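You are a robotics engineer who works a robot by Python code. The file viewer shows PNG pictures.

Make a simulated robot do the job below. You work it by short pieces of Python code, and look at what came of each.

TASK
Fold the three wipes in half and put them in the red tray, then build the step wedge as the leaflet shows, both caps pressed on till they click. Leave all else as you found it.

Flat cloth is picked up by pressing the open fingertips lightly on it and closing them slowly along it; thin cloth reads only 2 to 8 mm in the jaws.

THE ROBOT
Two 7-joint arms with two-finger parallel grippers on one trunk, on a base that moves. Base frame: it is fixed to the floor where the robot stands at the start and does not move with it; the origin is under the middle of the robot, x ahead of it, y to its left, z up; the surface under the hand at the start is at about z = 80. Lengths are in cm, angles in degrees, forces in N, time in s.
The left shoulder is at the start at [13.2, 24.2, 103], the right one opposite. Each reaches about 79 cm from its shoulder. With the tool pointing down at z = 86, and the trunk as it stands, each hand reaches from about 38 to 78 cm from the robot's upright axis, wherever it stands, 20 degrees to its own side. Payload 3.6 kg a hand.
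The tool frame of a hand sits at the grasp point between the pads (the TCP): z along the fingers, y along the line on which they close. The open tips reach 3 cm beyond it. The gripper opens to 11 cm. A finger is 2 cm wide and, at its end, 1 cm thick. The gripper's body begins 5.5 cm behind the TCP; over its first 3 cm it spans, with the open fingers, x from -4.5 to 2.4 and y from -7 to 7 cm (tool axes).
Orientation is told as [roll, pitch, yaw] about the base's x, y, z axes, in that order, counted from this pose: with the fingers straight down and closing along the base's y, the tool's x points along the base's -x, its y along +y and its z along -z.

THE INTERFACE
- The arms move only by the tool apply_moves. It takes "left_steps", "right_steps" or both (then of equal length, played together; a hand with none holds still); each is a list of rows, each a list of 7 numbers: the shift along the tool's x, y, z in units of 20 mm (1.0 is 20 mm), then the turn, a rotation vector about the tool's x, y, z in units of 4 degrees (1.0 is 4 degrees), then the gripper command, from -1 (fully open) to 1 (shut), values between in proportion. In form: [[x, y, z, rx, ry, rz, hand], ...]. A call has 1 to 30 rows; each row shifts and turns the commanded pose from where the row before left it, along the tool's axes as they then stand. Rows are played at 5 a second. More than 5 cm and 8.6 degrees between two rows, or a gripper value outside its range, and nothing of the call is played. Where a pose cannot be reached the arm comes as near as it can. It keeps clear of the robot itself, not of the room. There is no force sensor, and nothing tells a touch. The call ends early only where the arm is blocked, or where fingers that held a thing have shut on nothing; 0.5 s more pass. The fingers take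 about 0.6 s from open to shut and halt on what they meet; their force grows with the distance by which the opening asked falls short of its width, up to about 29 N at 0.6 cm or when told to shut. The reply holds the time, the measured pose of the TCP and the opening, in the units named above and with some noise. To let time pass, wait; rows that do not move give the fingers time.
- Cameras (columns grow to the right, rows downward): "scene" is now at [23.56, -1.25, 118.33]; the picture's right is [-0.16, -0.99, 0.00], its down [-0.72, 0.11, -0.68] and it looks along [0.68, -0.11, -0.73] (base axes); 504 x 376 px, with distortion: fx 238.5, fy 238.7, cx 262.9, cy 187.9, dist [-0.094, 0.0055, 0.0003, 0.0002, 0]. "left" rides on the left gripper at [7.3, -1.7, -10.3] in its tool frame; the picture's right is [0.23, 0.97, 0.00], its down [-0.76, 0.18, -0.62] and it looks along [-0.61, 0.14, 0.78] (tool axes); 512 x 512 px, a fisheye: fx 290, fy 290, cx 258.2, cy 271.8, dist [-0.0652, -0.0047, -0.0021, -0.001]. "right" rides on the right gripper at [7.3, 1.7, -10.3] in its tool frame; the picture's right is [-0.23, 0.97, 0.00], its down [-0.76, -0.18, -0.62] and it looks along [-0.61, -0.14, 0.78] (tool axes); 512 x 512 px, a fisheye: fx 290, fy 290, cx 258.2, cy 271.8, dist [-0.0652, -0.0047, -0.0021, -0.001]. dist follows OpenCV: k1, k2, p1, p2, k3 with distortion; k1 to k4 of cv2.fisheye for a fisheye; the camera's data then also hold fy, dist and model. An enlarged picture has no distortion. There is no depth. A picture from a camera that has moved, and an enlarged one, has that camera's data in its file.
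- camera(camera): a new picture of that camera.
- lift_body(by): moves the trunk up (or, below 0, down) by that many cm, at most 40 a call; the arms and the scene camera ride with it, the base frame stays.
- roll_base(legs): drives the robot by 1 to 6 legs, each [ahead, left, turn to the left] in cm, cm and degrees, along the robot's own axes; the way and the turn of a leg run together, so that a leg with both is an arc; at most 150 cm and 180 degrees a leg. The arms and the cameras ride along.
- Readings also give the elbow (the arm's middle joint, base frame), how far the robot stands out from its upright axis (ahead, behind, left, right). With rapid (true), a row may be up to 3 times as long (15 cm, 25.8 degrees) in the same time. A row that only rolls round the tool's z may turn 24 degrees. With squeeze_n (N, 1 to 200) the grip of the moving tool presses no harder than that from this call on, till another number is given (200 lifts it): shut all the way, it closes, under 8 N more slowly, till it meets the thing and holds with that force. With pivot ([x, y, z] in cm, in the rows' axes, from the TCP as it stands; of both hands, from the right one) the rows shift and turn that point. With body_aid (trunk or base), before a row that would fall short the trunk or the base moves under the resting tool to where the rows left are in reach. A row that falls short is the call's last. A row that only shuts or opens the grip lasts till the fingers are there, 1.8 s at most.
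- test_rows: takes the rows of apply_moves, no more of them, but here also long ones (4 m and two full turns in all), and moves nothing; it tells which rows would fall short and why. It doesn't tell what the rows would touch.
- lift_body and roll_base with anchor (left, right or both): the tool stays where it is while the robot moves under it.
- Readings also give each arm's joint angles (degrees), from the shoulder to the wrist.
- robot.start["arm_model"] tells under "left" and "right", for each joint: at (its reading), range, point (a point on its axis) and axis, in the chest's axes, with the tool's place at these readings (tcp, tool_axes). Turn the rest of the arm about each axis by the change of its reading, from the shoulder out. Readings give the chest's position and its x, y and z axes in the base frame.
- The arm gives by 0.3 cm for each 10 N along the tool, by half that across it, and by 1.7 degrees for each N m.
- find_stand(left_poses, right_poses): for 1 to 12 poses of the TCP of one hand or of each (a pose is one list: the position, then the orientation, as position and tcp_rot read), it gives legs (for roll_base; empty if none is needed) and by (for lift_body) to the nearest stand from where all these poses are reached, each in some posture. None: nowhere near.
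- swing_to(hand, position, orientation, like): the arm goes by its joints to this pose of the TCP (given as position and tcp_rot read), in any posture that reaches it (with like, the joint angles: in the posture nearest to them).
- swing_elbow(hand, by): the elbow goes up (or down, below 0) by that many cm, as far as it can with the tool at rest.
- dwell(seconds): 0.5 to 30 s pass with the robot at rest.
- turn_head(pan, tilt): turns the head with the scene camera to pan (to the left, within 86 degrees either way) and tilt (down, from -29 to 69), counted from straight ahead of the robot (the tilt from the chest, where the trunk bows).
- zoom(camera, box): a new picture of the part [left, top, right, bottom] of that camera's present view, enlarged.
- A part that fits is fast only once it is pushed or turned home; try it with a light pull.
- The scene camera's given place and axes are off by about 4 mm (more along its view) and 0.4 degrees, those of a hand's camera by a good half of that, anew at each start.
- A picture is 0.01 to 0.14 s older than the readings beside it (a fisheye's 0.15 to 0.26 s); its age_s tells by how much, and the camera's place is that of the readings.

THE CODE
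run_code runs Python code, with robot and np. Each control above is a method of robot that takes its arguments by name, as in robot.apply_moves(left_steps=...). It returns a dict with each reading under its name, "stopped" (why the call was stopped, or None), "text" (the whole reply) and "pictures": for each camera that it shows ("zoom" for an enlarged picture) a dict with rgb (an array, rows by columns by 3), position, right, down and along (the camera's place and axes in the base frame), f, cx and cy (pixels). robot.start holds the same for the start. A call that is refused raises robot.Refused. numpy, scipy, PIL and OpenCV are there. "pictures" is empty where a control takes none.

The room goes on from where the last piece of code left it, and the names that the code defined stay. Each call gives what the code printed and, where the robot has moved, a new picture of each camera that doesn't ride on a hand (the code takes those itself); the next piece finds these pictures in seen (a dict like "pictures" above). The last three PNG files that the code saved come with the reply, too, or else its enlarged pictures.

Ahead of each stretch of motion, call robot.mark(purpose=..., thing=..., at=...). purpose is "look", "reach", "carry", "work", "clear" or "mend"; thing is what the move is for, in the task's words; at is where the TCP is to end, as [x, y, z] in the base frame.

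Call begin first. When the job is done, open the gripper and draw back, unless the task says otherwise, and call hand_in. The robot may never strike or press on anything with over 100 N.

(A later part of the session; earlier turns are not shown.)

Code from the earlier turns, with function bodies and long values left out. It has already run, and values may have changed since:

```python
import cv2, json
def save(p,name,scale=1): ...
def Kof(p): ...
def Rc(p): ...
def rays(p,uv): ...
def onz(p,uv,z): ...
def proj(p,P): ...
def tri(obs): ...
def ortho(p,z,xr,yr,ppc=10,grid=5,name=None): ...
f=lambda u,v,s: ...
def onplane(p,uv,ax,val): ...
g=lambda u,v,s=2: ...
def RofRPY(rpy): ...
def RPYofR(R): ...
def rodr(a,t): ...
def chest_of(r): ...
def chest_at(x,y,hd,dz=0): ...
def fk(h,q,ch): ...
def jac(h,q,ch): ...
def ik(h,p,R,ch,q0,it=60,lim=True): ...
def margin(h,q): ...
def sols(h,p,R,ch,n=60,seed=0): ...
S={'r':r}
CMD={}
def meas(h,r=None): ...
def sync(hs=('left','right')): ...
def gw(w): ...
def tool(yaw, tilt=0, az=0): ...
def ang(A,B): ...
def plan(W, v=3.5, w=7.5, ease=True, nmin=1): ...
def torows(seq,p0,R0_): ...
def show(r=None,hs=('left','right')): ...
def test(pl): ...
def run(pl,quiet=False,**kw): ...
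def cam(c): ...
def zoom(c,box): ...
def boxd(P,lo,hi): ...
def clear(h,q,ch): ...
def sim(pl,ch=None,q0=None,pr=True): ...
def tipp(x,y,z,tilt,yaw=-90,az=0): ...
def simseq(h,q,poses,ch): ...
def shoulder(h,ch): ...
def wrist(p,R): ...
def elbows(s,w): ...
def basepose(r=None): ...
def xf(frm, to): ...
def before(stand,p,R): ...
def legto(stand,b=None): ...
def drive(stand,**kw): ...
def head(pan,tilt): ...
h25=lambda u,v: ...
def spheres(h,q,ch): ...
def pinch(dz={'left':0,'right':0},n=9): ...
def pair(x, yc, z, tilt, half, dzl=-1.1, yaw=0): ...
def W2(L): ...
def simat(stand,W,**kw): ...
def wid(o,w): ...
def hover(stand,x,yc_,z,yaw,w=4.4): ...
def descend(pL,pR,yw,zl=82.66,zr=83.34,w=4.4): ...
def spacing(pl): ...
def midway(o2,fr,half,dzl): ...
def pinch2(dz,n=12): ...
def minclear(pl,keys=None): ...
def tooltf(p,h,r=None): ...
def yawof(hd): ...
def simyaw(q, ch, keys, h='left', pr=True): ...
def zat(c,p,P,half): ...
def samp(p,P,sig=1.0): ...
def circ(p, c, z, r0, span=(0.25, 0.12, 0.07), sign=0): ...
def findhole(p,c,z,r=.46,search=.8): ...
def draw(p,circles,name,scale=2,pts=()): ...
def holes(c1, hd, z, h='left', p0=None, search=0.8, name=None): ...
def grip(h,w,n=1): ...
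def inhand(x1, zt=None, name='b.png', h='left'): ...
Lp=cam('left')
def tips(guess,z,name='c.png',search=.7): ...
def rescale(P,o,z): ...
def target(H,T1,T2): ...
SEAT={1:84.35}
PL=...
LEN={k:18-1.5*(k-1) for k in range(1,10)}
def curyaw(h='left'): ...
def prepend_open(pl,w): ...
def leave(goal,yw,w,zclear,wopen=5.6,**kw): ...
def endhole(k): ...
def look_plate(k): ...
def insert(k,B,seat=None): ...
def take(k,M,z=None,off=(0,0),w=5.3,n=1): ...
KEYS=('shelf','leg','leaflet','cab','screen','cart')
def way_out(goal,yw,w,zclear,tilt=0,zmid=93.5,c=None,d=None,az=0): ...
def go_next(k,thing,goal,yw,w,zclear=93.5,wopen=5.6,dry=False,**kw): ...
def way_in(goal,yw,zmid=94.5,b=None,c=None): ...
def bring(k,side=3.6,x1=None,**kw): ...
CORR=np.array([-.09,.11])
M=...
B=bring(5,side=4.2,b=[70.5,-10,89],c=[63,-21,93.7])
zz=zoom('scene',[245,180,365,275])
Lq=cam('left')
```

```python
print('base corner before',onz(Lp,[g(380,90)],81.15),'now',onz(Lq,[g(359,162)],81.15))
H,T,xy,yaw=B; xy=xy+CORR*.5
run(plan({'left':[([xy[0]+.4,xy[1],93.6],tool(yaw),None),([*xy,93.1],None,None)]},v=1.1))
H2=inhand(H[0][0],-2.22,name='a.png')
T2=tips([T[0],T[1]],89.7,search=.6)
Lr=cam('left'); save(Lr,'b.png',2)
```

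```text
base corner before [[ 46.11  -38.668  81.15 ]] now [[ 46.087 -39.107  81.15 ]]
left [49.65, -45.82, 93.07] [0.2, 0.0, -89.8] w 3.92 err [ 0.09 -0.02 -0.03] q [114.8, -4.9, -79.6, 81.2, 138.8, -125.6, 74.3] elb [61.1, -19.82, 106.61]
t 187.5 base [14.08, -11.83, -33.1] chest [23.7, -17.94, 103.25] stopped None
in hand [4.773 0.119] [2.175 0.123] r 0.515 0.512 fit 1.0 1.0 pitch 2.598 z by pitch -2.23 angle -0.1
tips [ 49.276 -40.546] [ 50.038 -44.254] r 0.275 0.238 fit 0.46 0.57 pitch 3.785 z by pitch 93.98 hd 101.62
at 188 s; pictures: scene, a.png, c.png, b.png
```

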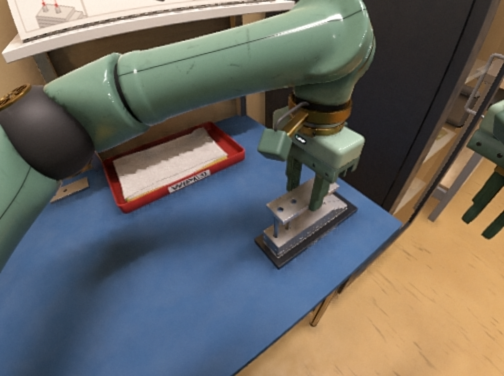

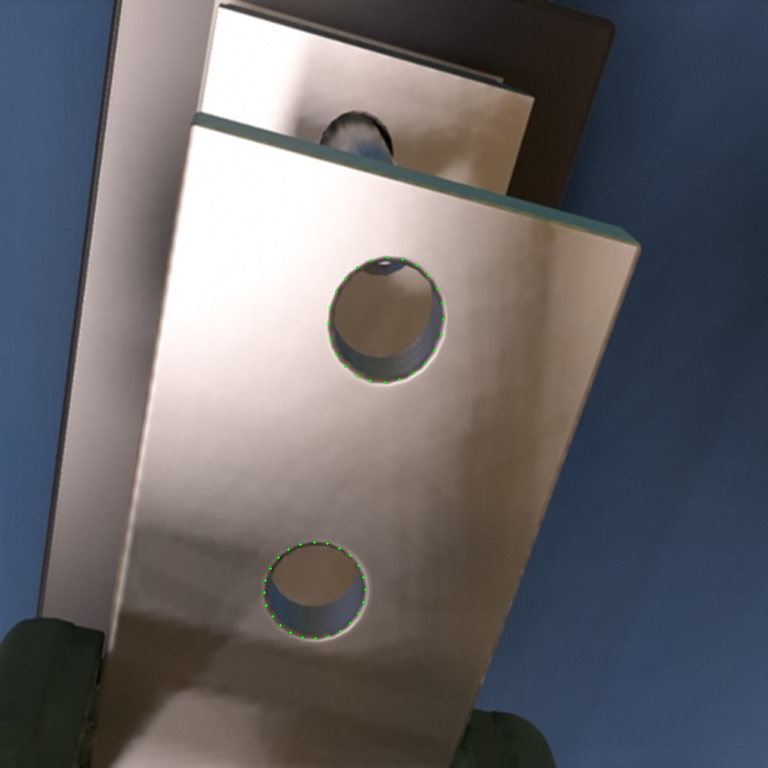

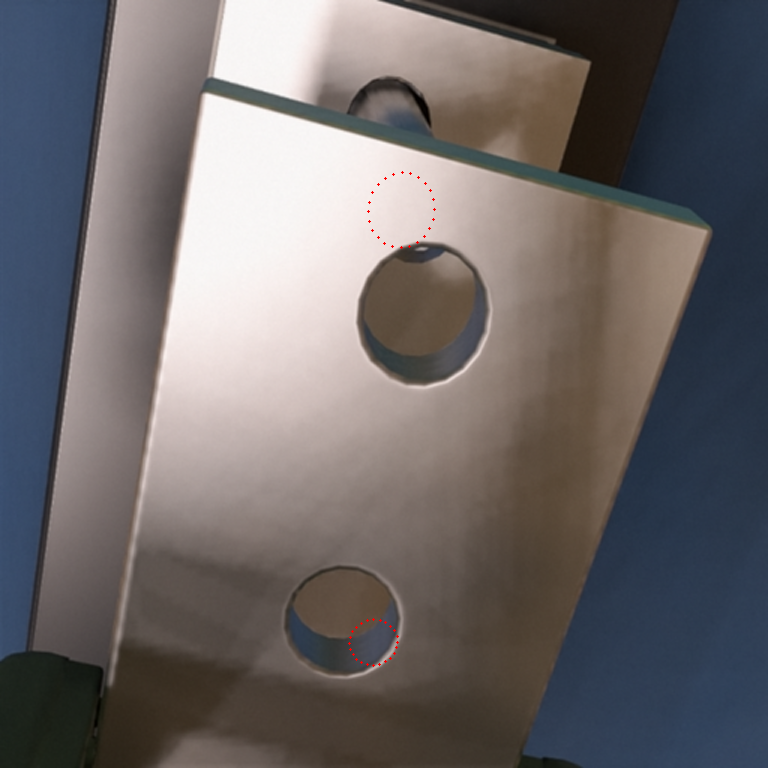

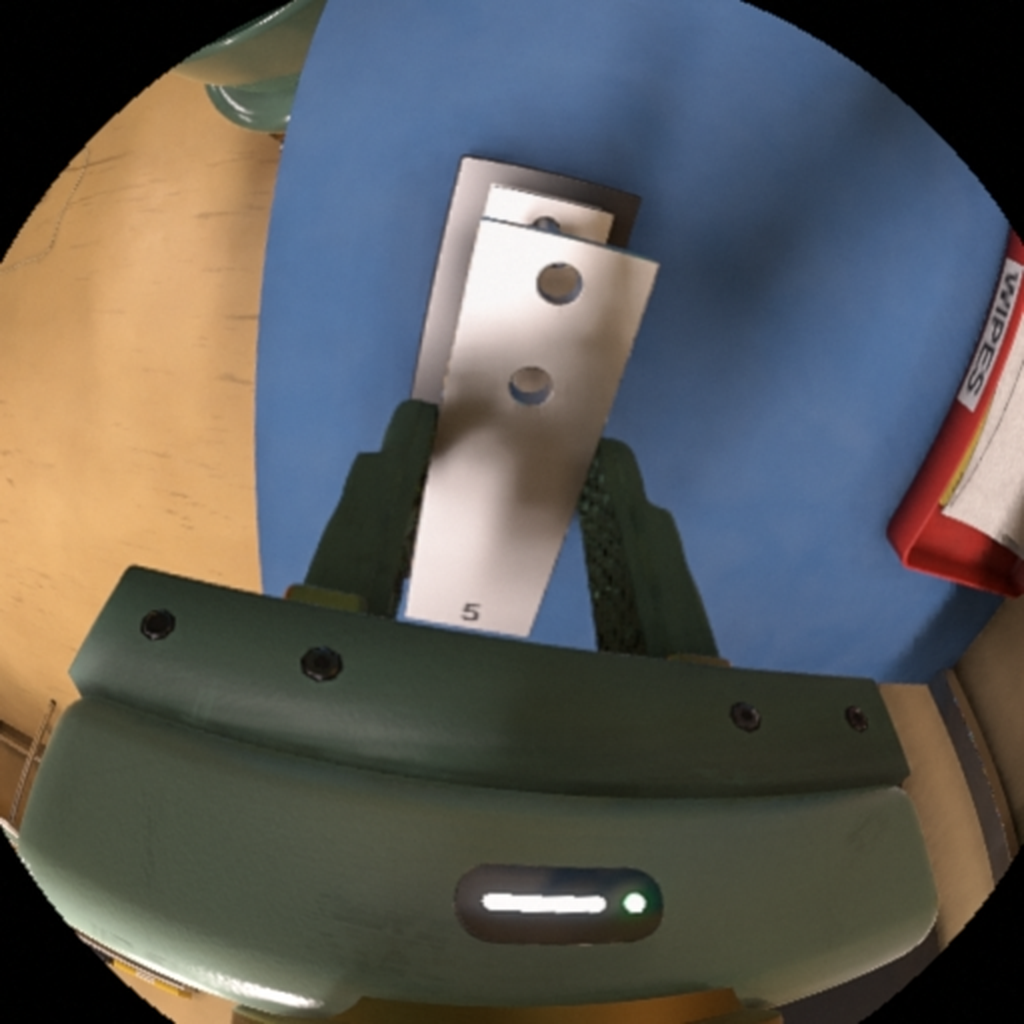

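```python
print('tip edge',onz(S['tp'],[g(422,251,1.5)],89.7),'base corner',onz(Lr,[g(464,156)],81.15))
P,R=meas('left'); print('holes',P+R@H2[0],P+R@H2[1])
ortho(Lq,84.4,(44,56),(-46,-36),60,1,'a.png'); ortho(Lr,84.4,(44,56),(-46,-36),60,1,'b.png')
save(zoom('scene',[245,180,345,265]),'c.png',2)
```

```text
tip edge [[ 49.53  -40.798  89.7  ]] base corner [[ 46.006 -38.553  81.15 ]]
holes [ 49.523 -41.047  90.85 ] [ 49.527 -43.645  90.85 ]
at 188 s; pictures: a.png, b.png, c.png
```

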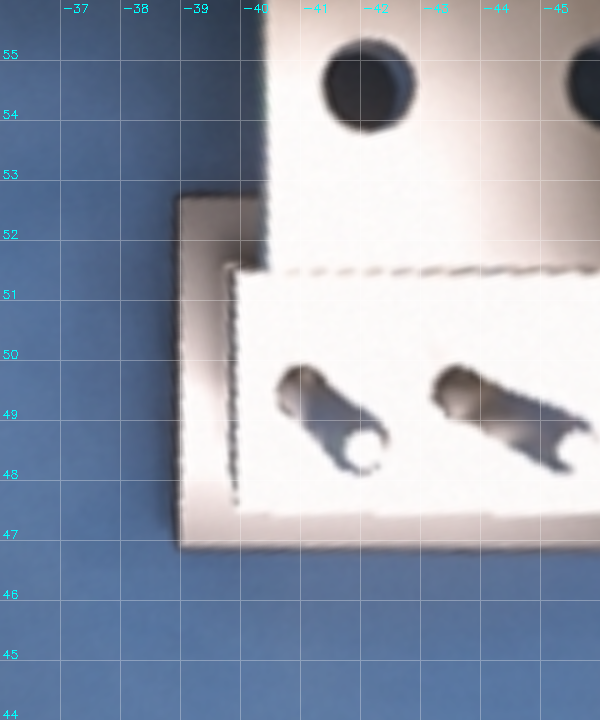

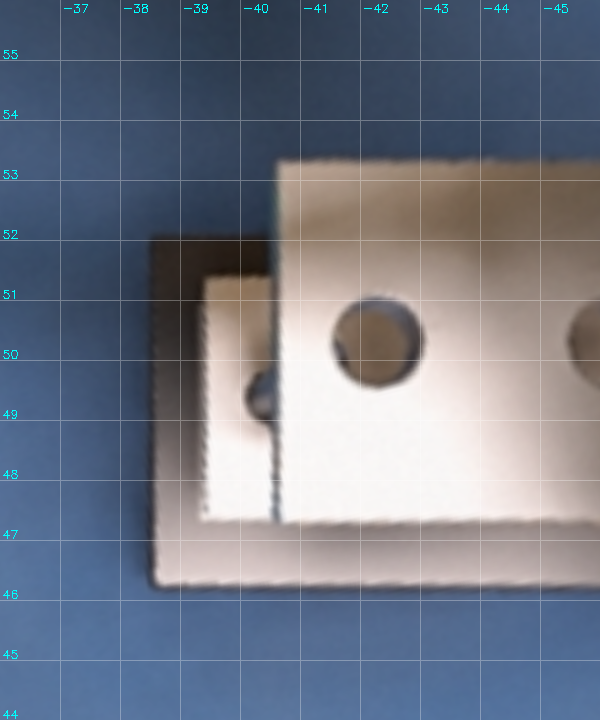

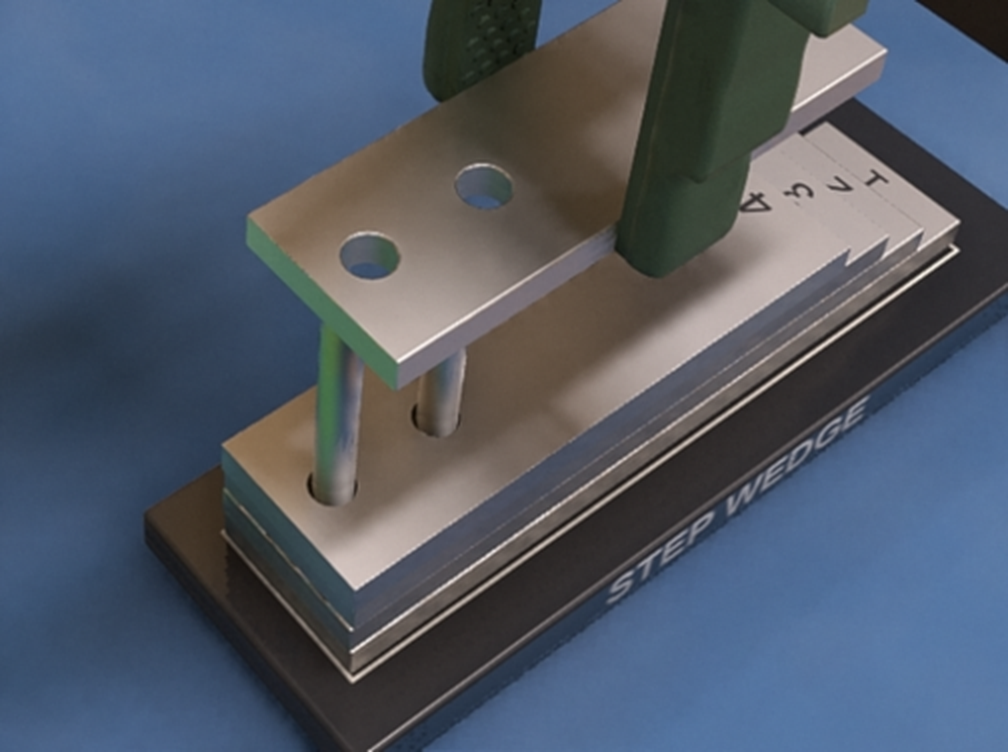

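```python
def hold(pl,n=1):
    for h in pl: pl[h]=pl[h]+[pl[h][-1]]*n
    return pl
POST=[np.array([49.5,-40.57,89.7]),np.array([49.5,-43.17,89.7])]
xy,yaw=target(H2,POST[0],POST[1]); print(xy,yaw); xy=xy+[-.03,0]
run(plan({'left':[([*xy,93.05],tool(yaw),None),([*xy,91.9],None,None)]},v=.6))
e=meas('left')[0]-CMD['left'][0]; H3=inhand(H2[0][0],-2.22,name='a.png')
assert e[2]<.15 and np.linalg.norm(H3[0]-H2[0])<.12
seat=87.53
run(plan({'left':[([*xy,seat+.5],None,None),([*xy,seat-.15],None,None)]},v=1.0))
inhand(H2[0][0],-2.22); save(zoom('scene',[240,185,340,275]),'c.png',1.6); SEAT[5]=meas('left')[0][2]
```

```text
[ 49.627 -45.344] -89.90395275067009
left [49.7, -45.43, 91.86] [0.1, 0.1, -89.8] w 3.92 err [ 0.1  -0.09 -0.04] q [112.6, -4.1, -79.2, 83.0, 137.2, -126.0, 75.3] elb [61.51, -19.6, 105.31]
t 188.7 base [14.08, -11.84, -33.1] chest [23.73, -17.95, 103.19] stopped None
in hand [4.756 0.1  ] [2.143 0.104] r 0.515 0.507 fit 1.0 0.99 pitch 2.613 z by pitch -2.16 angle -0.07
left [49.71, -45.45, 87.46] [0.1, 0.0, -89.8] w 3.92 err [ 0.11 -0.11  0.08] q [106.9, -3.6, -80.9, 84.8, 129.9, -122.8, 73.6] elb [61.79, -19.5, 102.19]
t 190.2 base [14.08, -11.83, -33.1] chest [23.71, -17.92, 103.21] stopped None
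in hand [4.79  0.107] [2.218 0.081] r 0.512 0.475 fit 0.72 0.65 pitch 2.572 z by pitch -2.36 angle 0.58
at 190 s; pictures: scene, a.png, b.png, c.png
```

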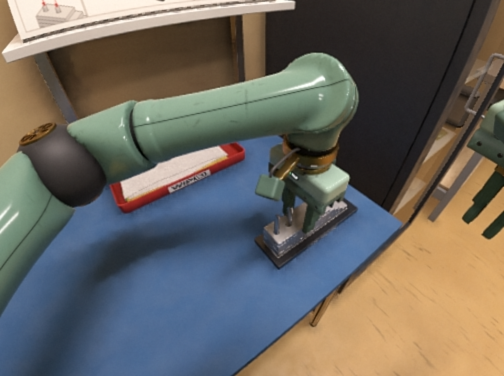

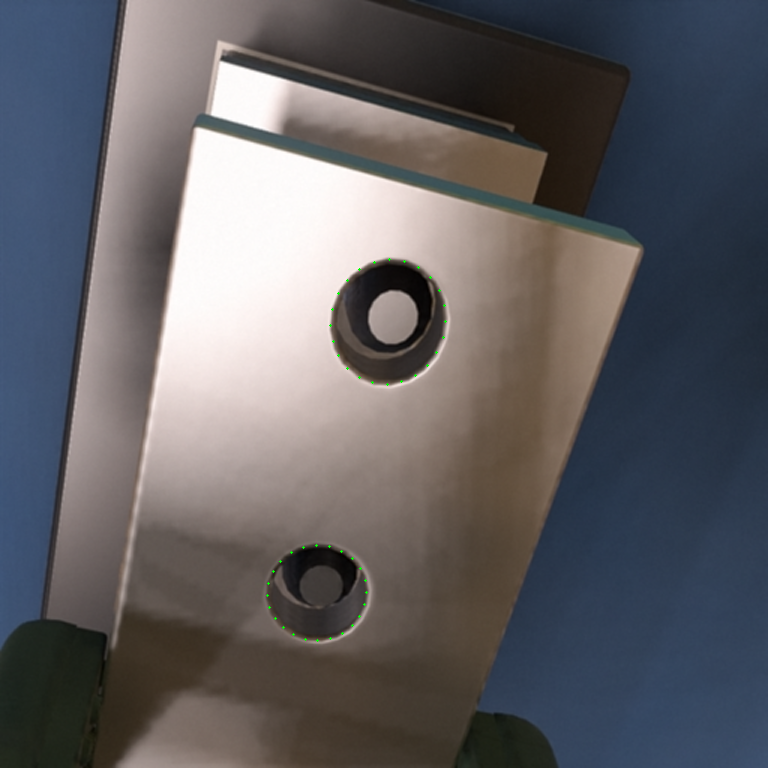

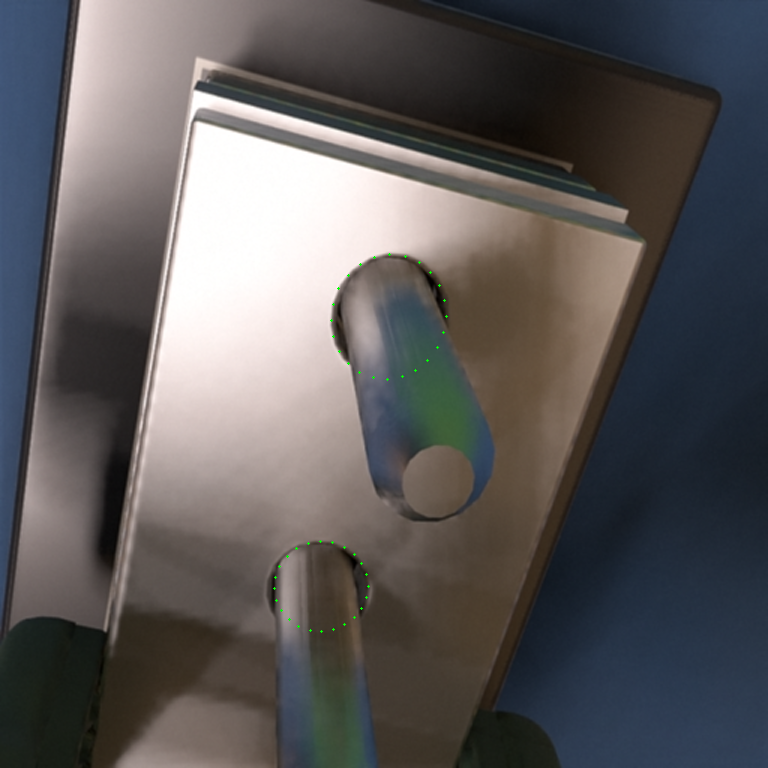

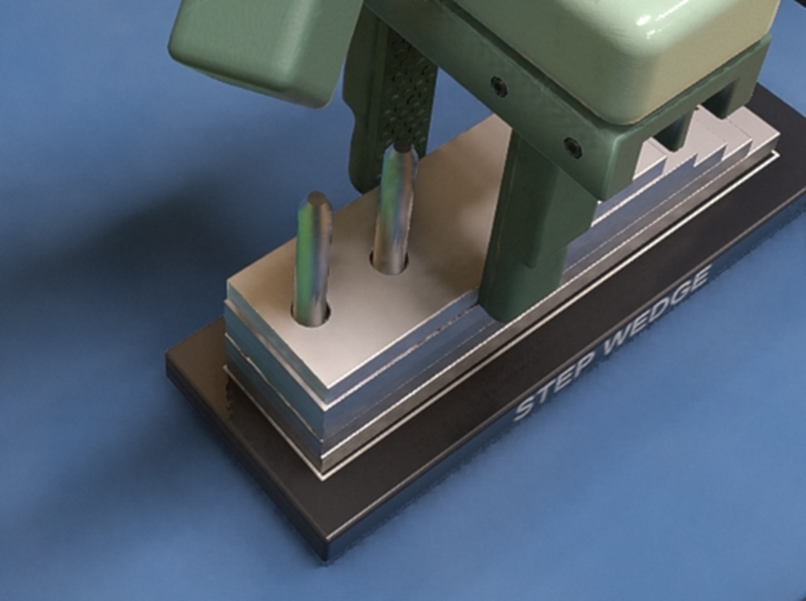

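```python
def go_next(k,thing,goal,yw,w,zclear=93.5,wopen=5.6,dry=False,**kw):
    pl=hold(leave(goal,yw,w,zclear,wopen,**kw)); r=test(pl); sim(pl); mc=minclear(pl,KEYS)
    if dry or 'every row' not in r['text'] or mc<2: print('NOT RUN',mc); return False
    robot.mark(purpose='clear',thing=k,at=[float(CMD['left'][0][0]),float(CMD['left'][0][1]),float(zclear)])
    grip('left',wopen)
    robot.mark(purpose='reach',thing=thing,at=[float(v) for v in goal])
    run(pl); return True
ZREF=zz
def base_shift():
    z=zoom('scene',[245,180,365,275]); out=[]
    for (u,v) in((146,335),(452,112),(58,232)):
        t=cv2.cvtColor(ZREF['rgb'][v-14:v+14,u-14:u+14],cv2.COLOR_RGB2GRAY); s=cv2.cvtColor(z['rgb'][v-34:v+34,u-34:u+34],cv2.COLOR_RGB2GRAY)
        m=cv2.matchTemplate(s,t,cv2.TM_CCOEFF_NORMED); j=np.unravel_index(m.argmax(),m.shape)
        out.append(((onz(z,[[u+j[1]-20,v+j[0]-20]],81.4)-onz(ZREF,[[u,v]],81.4))[0,:2].round(2).tolist(),round(float(m.max()),2)))
    print('base shift',out); return z,out
PL[6]=(90.6,7.3,-96)
if go_next('plate 5','plate 6',[90.4,7.3,85.3],yawof(PL[6][2]),6,c=[64,-15,93],d=[84,3.5,88.2]):
    M=look_plate(6); save(base_shift()[0],'c.png',1.5)
```

```text
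28 rows: every row is in reach
 sim left q [ 122.   73. -106.   70.  129. -108.  149.] elb [ 64.  19. 105.] minmargin 16 err 0.0 {'shelf': 5.0, 'wall': 0.1, 'posts': 5.8}
left [49.65, -45.43, 87.3] [0.0, 0.0, -89.8] w 5.63 err [ 0.05 -0.09 -0.08] q [106.7, -3.6, -81.0, 84.9, 129.8, -122.7, 73.6] elb [61.79, -19.51, 102.01]
t 190.8 base [14.08, -11.84, -33.1] chest [23.72, -17.94, 103.19] stopped None
left [90.31, 7.4, 85.26] [0.1, -0.1, 84.3] w 5.92 err [-0.09  0.1  -0.04] q [119.5, 73.0, -102.2, 70.9, 128.5, -109.0, 149.7] elb [64.01, 19.42, 104.4]
t 196.9 base [14.08, -11.83, -33.1] chest [23.73, -17.88, 103.29] stopped None
holes [90.285  3.019] [90.527  5.589] r 0.477 0.477 fit 1.0 1.0 pitch 2.582 z by pitch 80.65 hd -95.39
centre [90.674  7.15 ] hd -95.39049261671943
base shift [([-0.02, -0.01], 0.98), ([0.01, -0.01], 0.99), ([-0.01, -0.01], 0.87)]
at 197 s; pictures: scene, a.png, b.png, c.png
```

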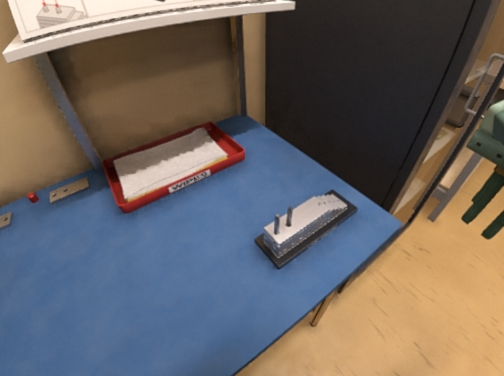

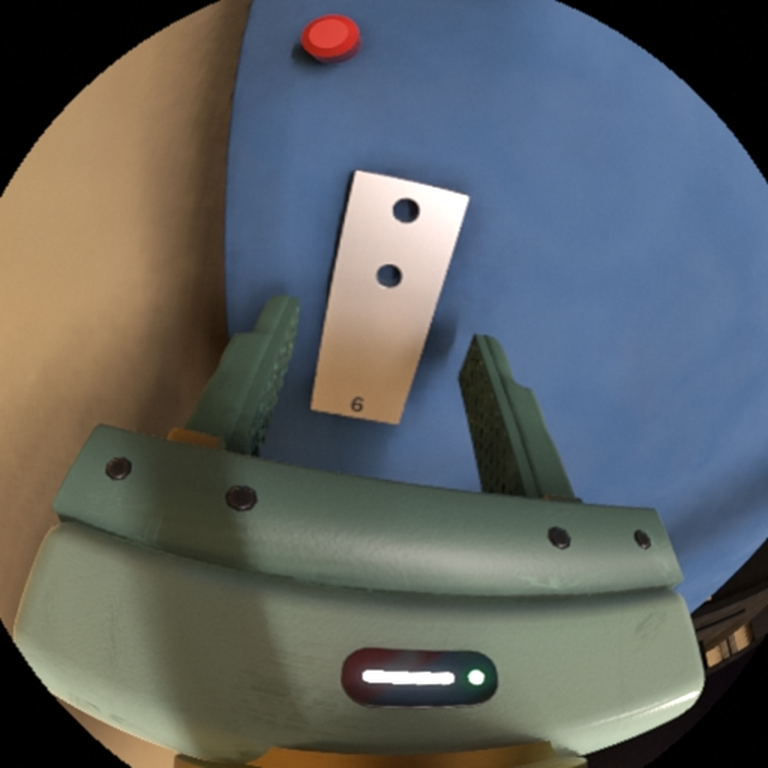

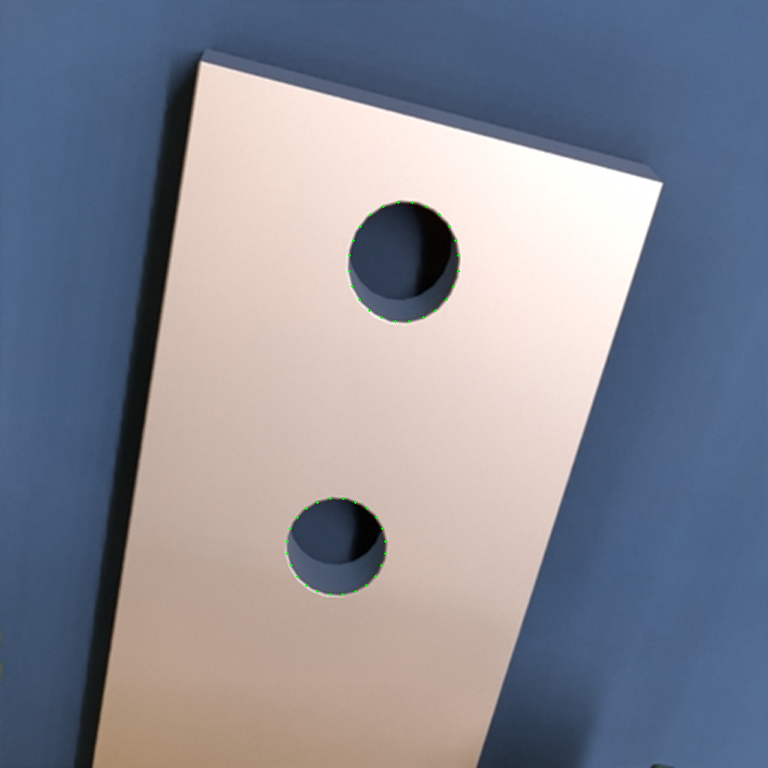

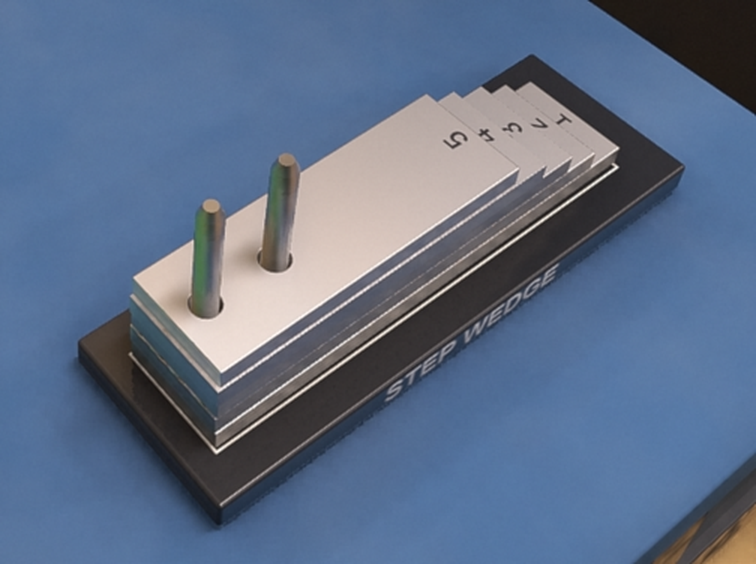

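```python
capB_view2=zat('left',cam('left'),[93.3,-3,81],40)
CORR=np.array([-.06,.06])
def bring2(k,**kw):
    x1=LEN[k]/2-1.1; zp_=meas('left')[0][2]; H=inhand(x1,-2.22,name='a.png'); assert H[2]>.6
    xy,yaw=target(H,POST[0],POST[1]); xy=xy+CORR
    W=way_in([*xy,93.3],yaw,**kw); W[-2]=(np.array([xy[0]+2,xy[1]+3,94.6]),W[-2][1],None)
    pl=hold(plan({'left':W},v=3.5,w=7.4)); r=test(pl); sim(pl); assert 'every row' in r['text'] and minclear(pl,KEYS)>2
    seat=84.35+.8*(k-1)+(zp_-83.0)
    robot.mark(purpose='carry',thing='plate %d'%k,at=[float(xy[0]),float(xy[1]),float(seat)])
    run(pl)
    H=inhand(H[0][0],-2.22); P,R=meas('left'); print('holes over',P+R@H[0],P+R@H[1])
    z,o=base_shift(); save(z,'c.png',1.5); ortho(cam('left'),81.15+.8*(k-1),(44,56),(-46,-36),60,1,'a.png')
    xy,yaw=target(H,POST[0],POST[1]); return H,xy+CORR,yaw,seat
def insert2(k,B):
    H,xy,yaw,seat=B; zmid=max(91.9,seat+.7)
    run(plan({'left':[([*xy,92.9],tool(yaw),None),([*xy,zmid],None,None)]},v=.6))
    e=meas('left')[0]-CMD['left'][0]; H2=inhand(H[0][0],-2.22,name='a.png')
    assert e[2]<.15 and np.linalg.norm(H2[0]-H[0])<.12,'caught'
    run(plan({'left':[([*xy,seat+.4],None,None),([*xy,seat-.17],None,None)]},v=.9))
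    inhand(H[0][0],-2.22); save(zoom('scene',[240,185,340,275]),'c.png',1.6)
    SEAT[k]=float(meas('left')[0][2]); print('seat',SEAT[k],'expected',seat)
take(6,M)
B=bring2(6,b=[84,3.5,89],c=[64,-16,94])
```

```text
left [90.59, 7.26, 82.94] [0.2, -0.2, 84.7] w 5.32 err [-0.08  0.11 -0.04] q [116.2, 72.4, -102.3, 69.9, 126.6, -104.5, 147.6] elb [64.2, 19.09, 103.7]
t 198.0 base [14.08, -11.83, -33.1] chest [23.72, -17.88, 103.3] stopped None
left [90.61, 7.27, 82.96] [-0.1, 0.0, 84.6] w 3.92 err [-0.06  0.12 -0.02] q [116.2, 72.6, -102.1, 70.2, 126.4, -104.1, 147.4] elb [64.19, 19.19, 103.69]
t 199.0 base [14.08, -11.84, -33.1] chest [23.73, -17.89, 103.3] stopped None
in hand [4.273 0.218] [1.687 0.216] r 0.479 0.478 fit 1.0 1.0 pitch 2.587 z by pitch -2.28 angle 0.06
27 rows: every row is in reach
 sim left q [ 112.   -4.  -77.   84.  140. -130.   78.] elb [ 62. -19. 105.] minmargin 16 err 0.0 {'shelf': 4.4, 'wall': -0.1}
left [49.65, -44.83, 93.27] [-0.1, 0.0, -90.0] w 3.92 err [-0.   -0.04 -0.03] q [113.5, -3.3, -78.0, 84.0, 139.4, -127.8, 76.7] elb [61.7, -19.22, 106.1]
t 204.8 base [14.08, -11.83, -33.1] chest [23.7, -17.9, 103.34] stopped None
in hand [4.183 0.101] [1.602 0.076] r 0.483 0.488 fit 1.0 0.85 pitch 2.58 z by pitch -2.32 angle 0.55
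holes over [ 49.545 -40.647  91.05 ] [ 49.57  -43.228  91.05 ]
base shift [([-0.0, 0.02], 0.97), ([-0.0, -0.05], 0.98), ([-0.06, 0.01], 0.92)]
at 205 s; pictures: scene, b.png, c.png, a.png
```

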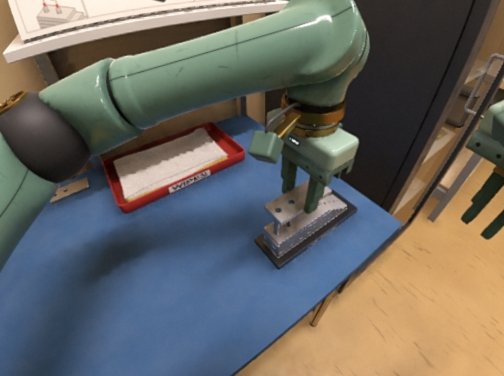

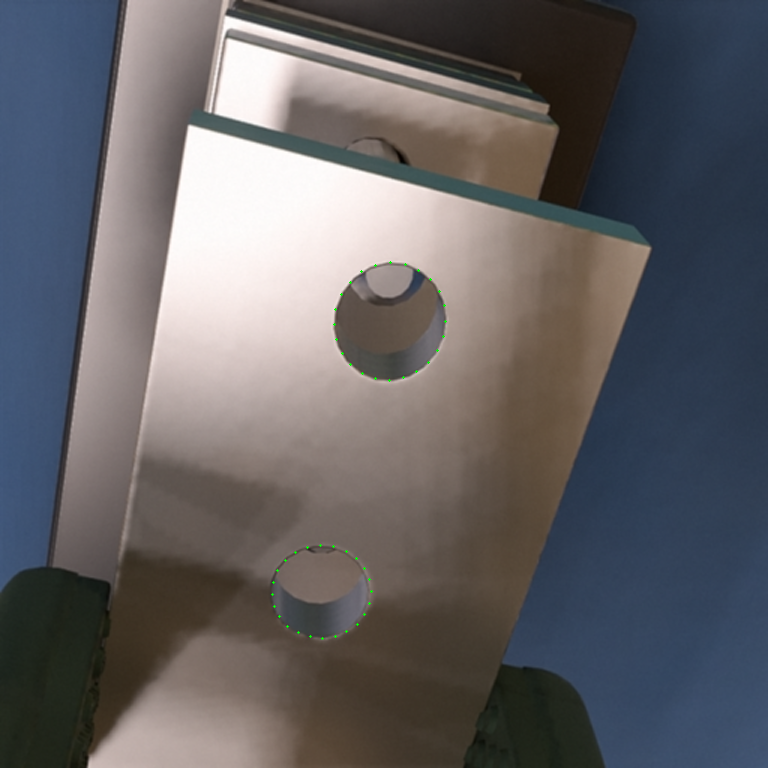

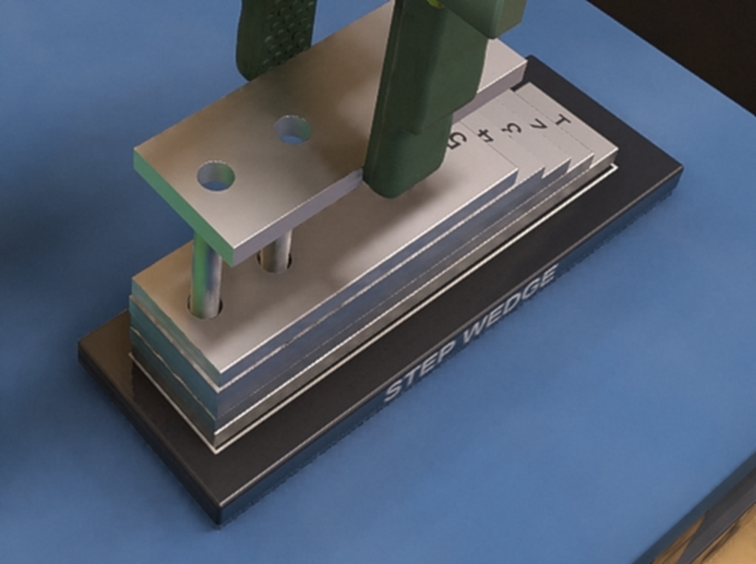

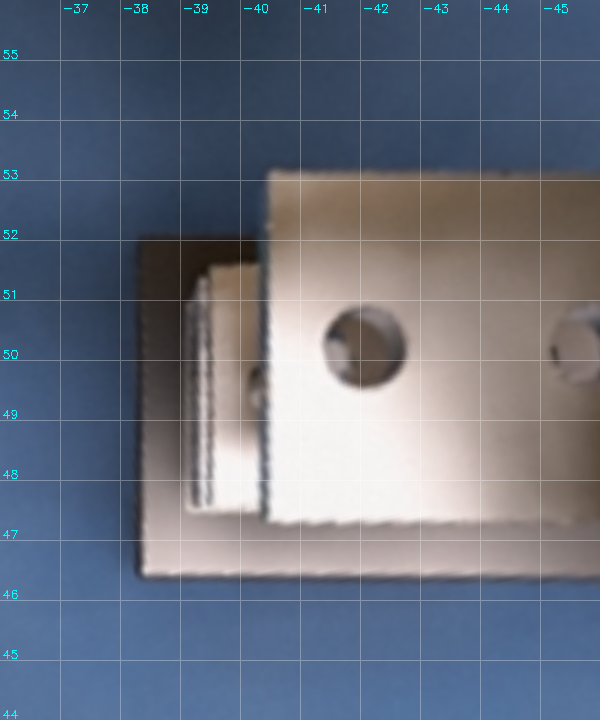

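```python
zt_=89.7-meas('left')[0][2]
print('tip in hand frame',onz(S['ih'],[g(389,273,1.5)],zt_),'hole',B[0][0]*[1,-1,-1],B[1:], CMD['left'][0])
H,xy,yaw,seat=B
insert2(6,(H,xy,(yaw-89.9)/2,seat))
```

```text
tip in hand frame [[ 4.274  0.058 -3.57 ]] hole [ 4.183  0.101 -2.22 ] (array([ 49.501, -44.703]), np.float64(-90.54809559287393), np.float64(88.30999999999999)) [ 49.654 -44.79   93.3  ]
left [49.58, -44.75, 91.9] [0.0, 0.0, -90.0] w 3.92 err [ 0.08 -0.05  0.  ] q [111.8, -3.0, -78.6, 85.2, 137.3, -126.7, 76.6] elb [61.91, -19.08, 105.1]
t 205.8 base [14.08, -11.84, -33.1] chest [23.71, -17.93, 103.34] stopped None
in hand [4.194 0.098] [1.614 0.095] r 0.478 0.476 fit 1.0 0.93 pitch 2.58 z by pitch -2.32 angle 0.06
left [49.56, -44.75, 88.42] [-0.2, 0.0, -90.0] w 3.92 err [ 0.06 -0.05  0.28] q [107.1, -2.7, -80.0, 86.4, 131.6, -124.3, 75.1] elb [62.09, -19.09, 102.49]
t 207.3 base [14.08, -11.83, -33.1] chest [23.65, -17.87, 103.37] stopped None
in hand [4.184 0.1  ] [1.604 0.102] r 0.48 0.476 fit 0.78 0.68 pitch 2.58 z by pitch -2.31 angle -0.05
seat 88.42 expected 88.30999999999999
at 207 s; pictures: scene, a.png, b.png, c.png
```

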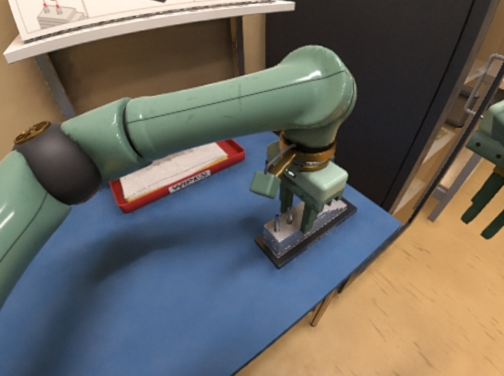

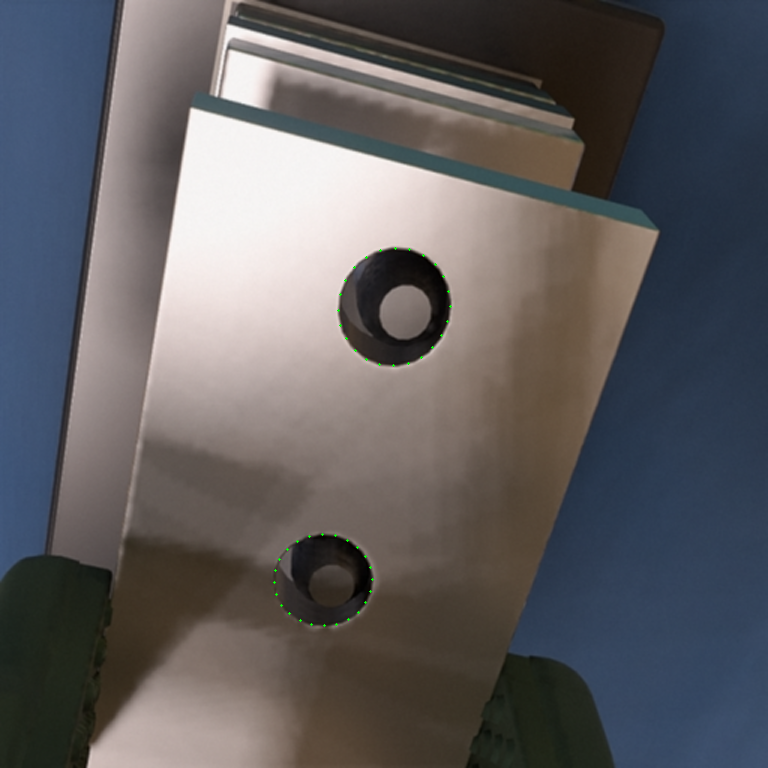

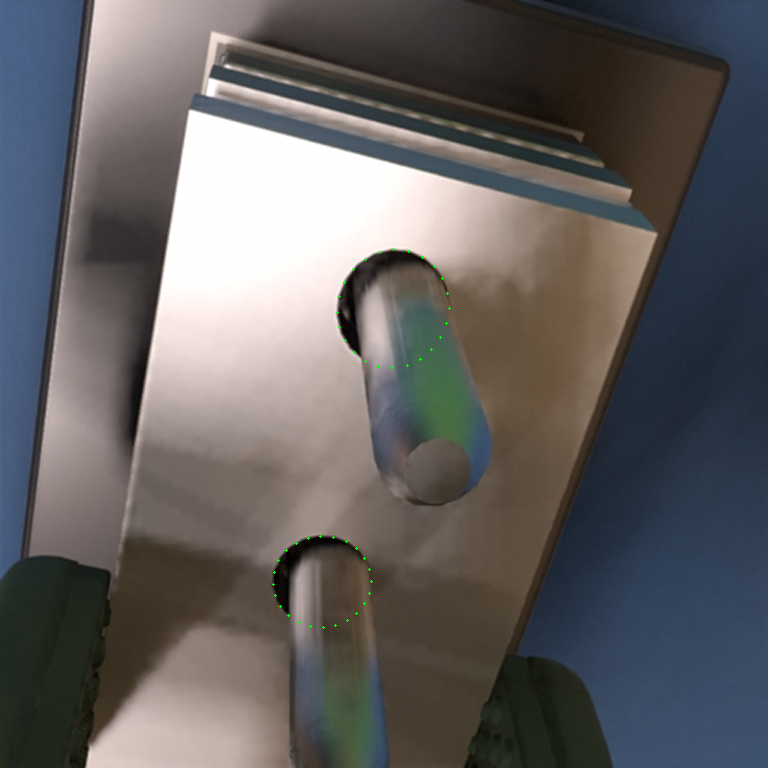

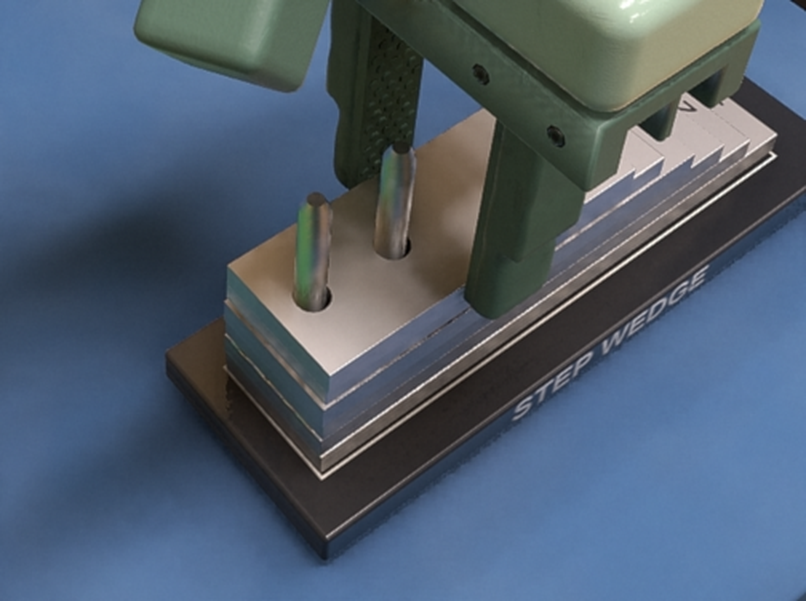

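```python
CORR=np.array([-.03,.05])
PL[7]=(90.6,-11.5,89.5)
if go_next('plate 6','plate 7',[90.4,-10.8,85.0],yawof(PL[7][2]),6,c=[64,-17,93],d=[80,-7.5,87.3]):
    M=look_plate(7); save(base_shift()[0],'c.png',1.5)
```

```text
21 rows: every row is in reach
 sim left q [  91.   47.  -54.   66.  118. -133.    4.] elb [69.  7. 97.] minmargin 14 err 0.0 {'shelf': 2.6, 'leg': 2.3, 'wall': 0.2}
left [49.52, -44.73, 88.05] [0.1, -0.1, -90.1] w 5.63 err [ 0.02 -0.03 -0.09] q [106.8, -2.7, -80.2, 86.8, 130.9, -124.0, 75.2] elb [62.1, -19.1, 102.3]
t 207.9 base [14.08, -11.84, -33.1] chest [23.69, -17.91, 103.34] stopped None
left [90.38, -10.7, 84.95] [-0.1, -0.1, -90.4] w 5.92 err [-0.02  0.1  -0.05] q [91.1, 47.8, -54.9, 66.6, 118.9, -132.7, 3.9] elb [68.7, 7.41, 97.49]
t 212.7 base [14.08, -11.84, -33.1] chest [23.69, -17.9, 103.32] stopped None
holes [90.613 -8.136] [ 90.567 -10.711] r 0.477 0.481 fit 1.0 0.97 pitch 2.576 z by pitch 80.61 hd 88.99
centre [ 90.552 -11.536] hd 88.98655745693758
base shift [([-0.02, -0.02], 0.96), ([0.0, -0.02], 0.99), ([-0.06, 0.01], 0.87)]
at 213 s; pictures: scene, a.png, b.png, c.png
```

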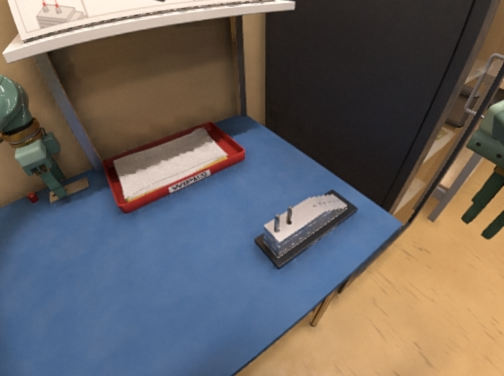

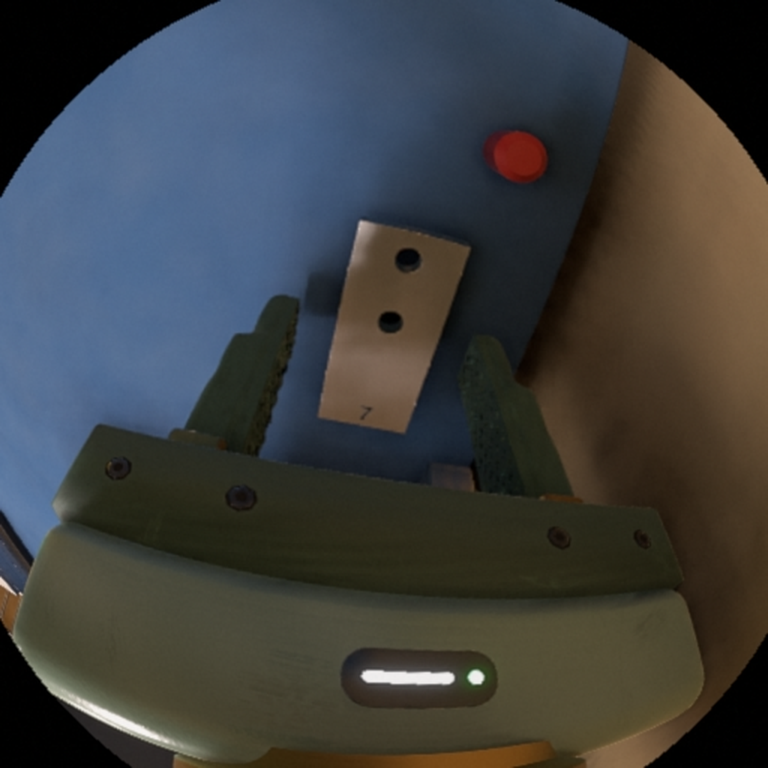

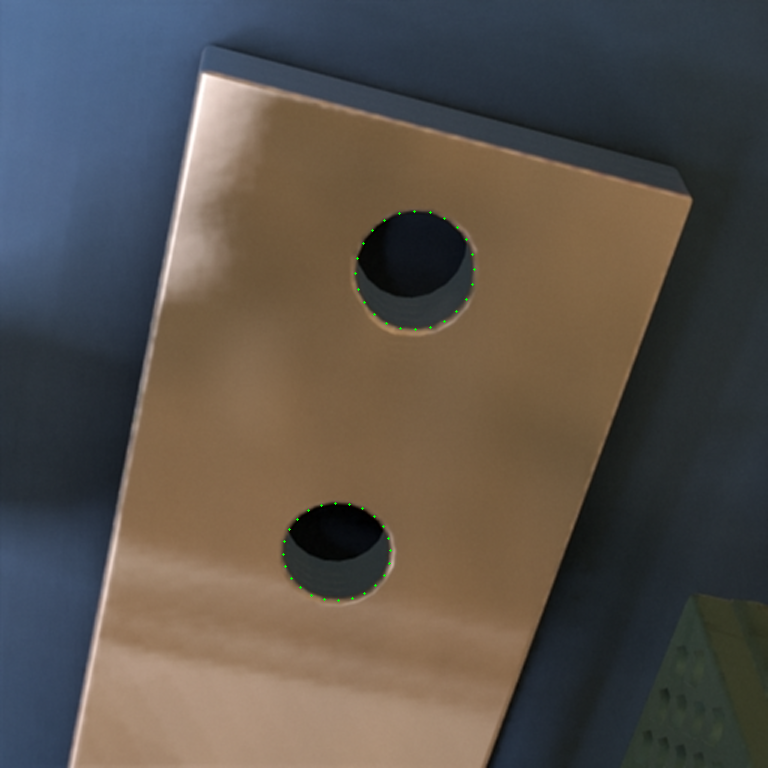

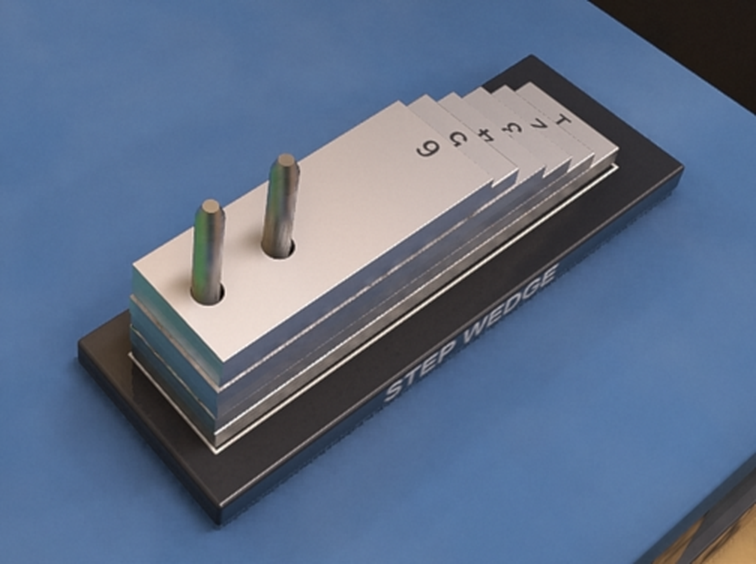

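```python
capB_view3=zat('left',cam('left'),[93.3,-3,81.5],45)
take(7,M,off=(-.05,.3))
B=bring2(7,b=[80,-8,87.8],c=[64,-18,93.7])
```

```text
left [90.51, -11.11, 82.9] [-0.1, 0.0, -90.8] w 5.32 err [ 0.01  0.13 -0.05] q [88.7, 46.7, -54.0, 65.6, 115.3, -129.5, 1.0] elb [68.59, 6.99, 96.51]
t 214.1 base [14.08, -11.83, -33.1] chest [23.7, -17.9, 103.32] stopped None
left [90.44, -11.17, 82.93] [-0.2, 0.0, -90.8] w 3.95 err [-0.06  0.07 -0.02] q [88.8, 46.8, -54.2, 65.8, 115.5, -129.7, 1.2] elb [68.59, 6.99, 96.51]
t 215.1 base [14.08, -11.83, -33.1] chest [23.7, -17.89, 103.32] stopped None
in hand [3.06  0.087] [0.471 0.102] r 0.481 0.479 fit 1.0 0.92 pitch 2.589 z by pitch -2.27 angle -0.34
21 rows: every row is in reach
 sim left q [ 114.   -1.  -78.   88.  140. -127.   78.] elb [ 62. -18. 106.] minmargin 12 err 0.01 {'shelf': 1.8, 'leg': 2.1, 'wall': 0.1}
Traceback (most recent call last):
  File "code83", line 4, in <module>
    B=bring2(7,b=[80,-8,87.8],c=[64,-18,93.7])
  File "code80", line 8, in bring2
    pl=hold(plan({'left':W},v=3.5,w=7.4)); r=test(pl); sim(pl); assert 'every row' in r['text'] and minclear(pl,KEYS)>2
                                                                       ^^^^^^^^^^^^^^^^^^^^^^^^^^^^^^^^^^^^^^^^^^^^^^^^
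AssertionError
at 215 s; pictures: scene, a.png
```

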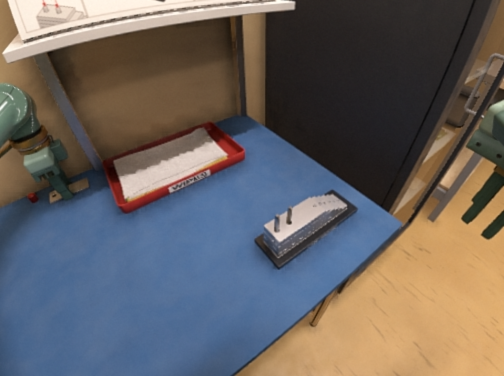

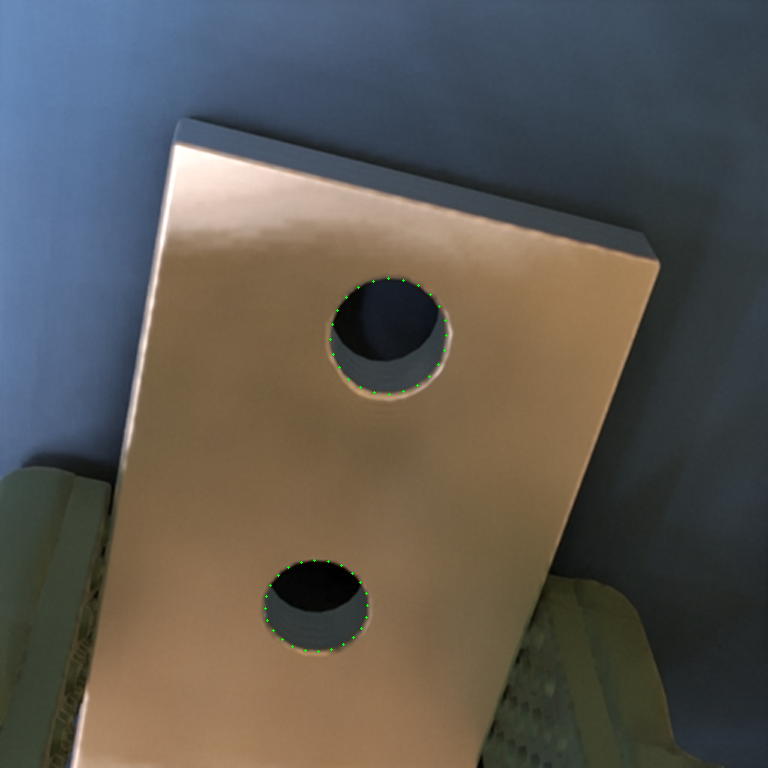

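```python
B=bring2(7,b=[78,-8.5,87],c=[63,-18,92.8])
```

```text
in hand [3.06  0.087] [0.472 0.103] r 0.481 0.479 fit 1.0 0.93 pitch 2.588 z by pitch -2.28 angle -0.34
21 rows: every row is in reach
 sim left q [ 113.   -1.  -78.   88.  140. -128.   79.] elb [ 62. -18. 106.] minmargin 14 err 0.01 {'shelf': 2.8, 'leg': 2.1, 'wall': 0.1}
left [49.57, -43.71, 93.32] [0.2, -0.2, -89.7] w 3.95 err [-0.01 -0.12  0.02] q [113.6, -1.4, -78.1, 87.7, 139.9, -127.5, 78.7] elb [62.41, -18.4, 106.21]
t 219.5 base [14.08, -11.83, -33.1] chest [23.67, -17.92, 103.36] stopped None
in hand [3.047 0.097] [0.449 0.122] r 0.511 0.498 fit 0.97 0.78 pitch 2.598 z by pitch -2.23 angle -0.55
holes over [ 49.465 -40.671  91.089] [ 49.453 -43.269  91.098]
base shift [([-0.01, -0.0], 0.98), ([-0.02, 0.04], 0.98), ([0.01, -0.0], 0.91)]
at 220 s; pictures: scene, b.png, c.png, a.png
```

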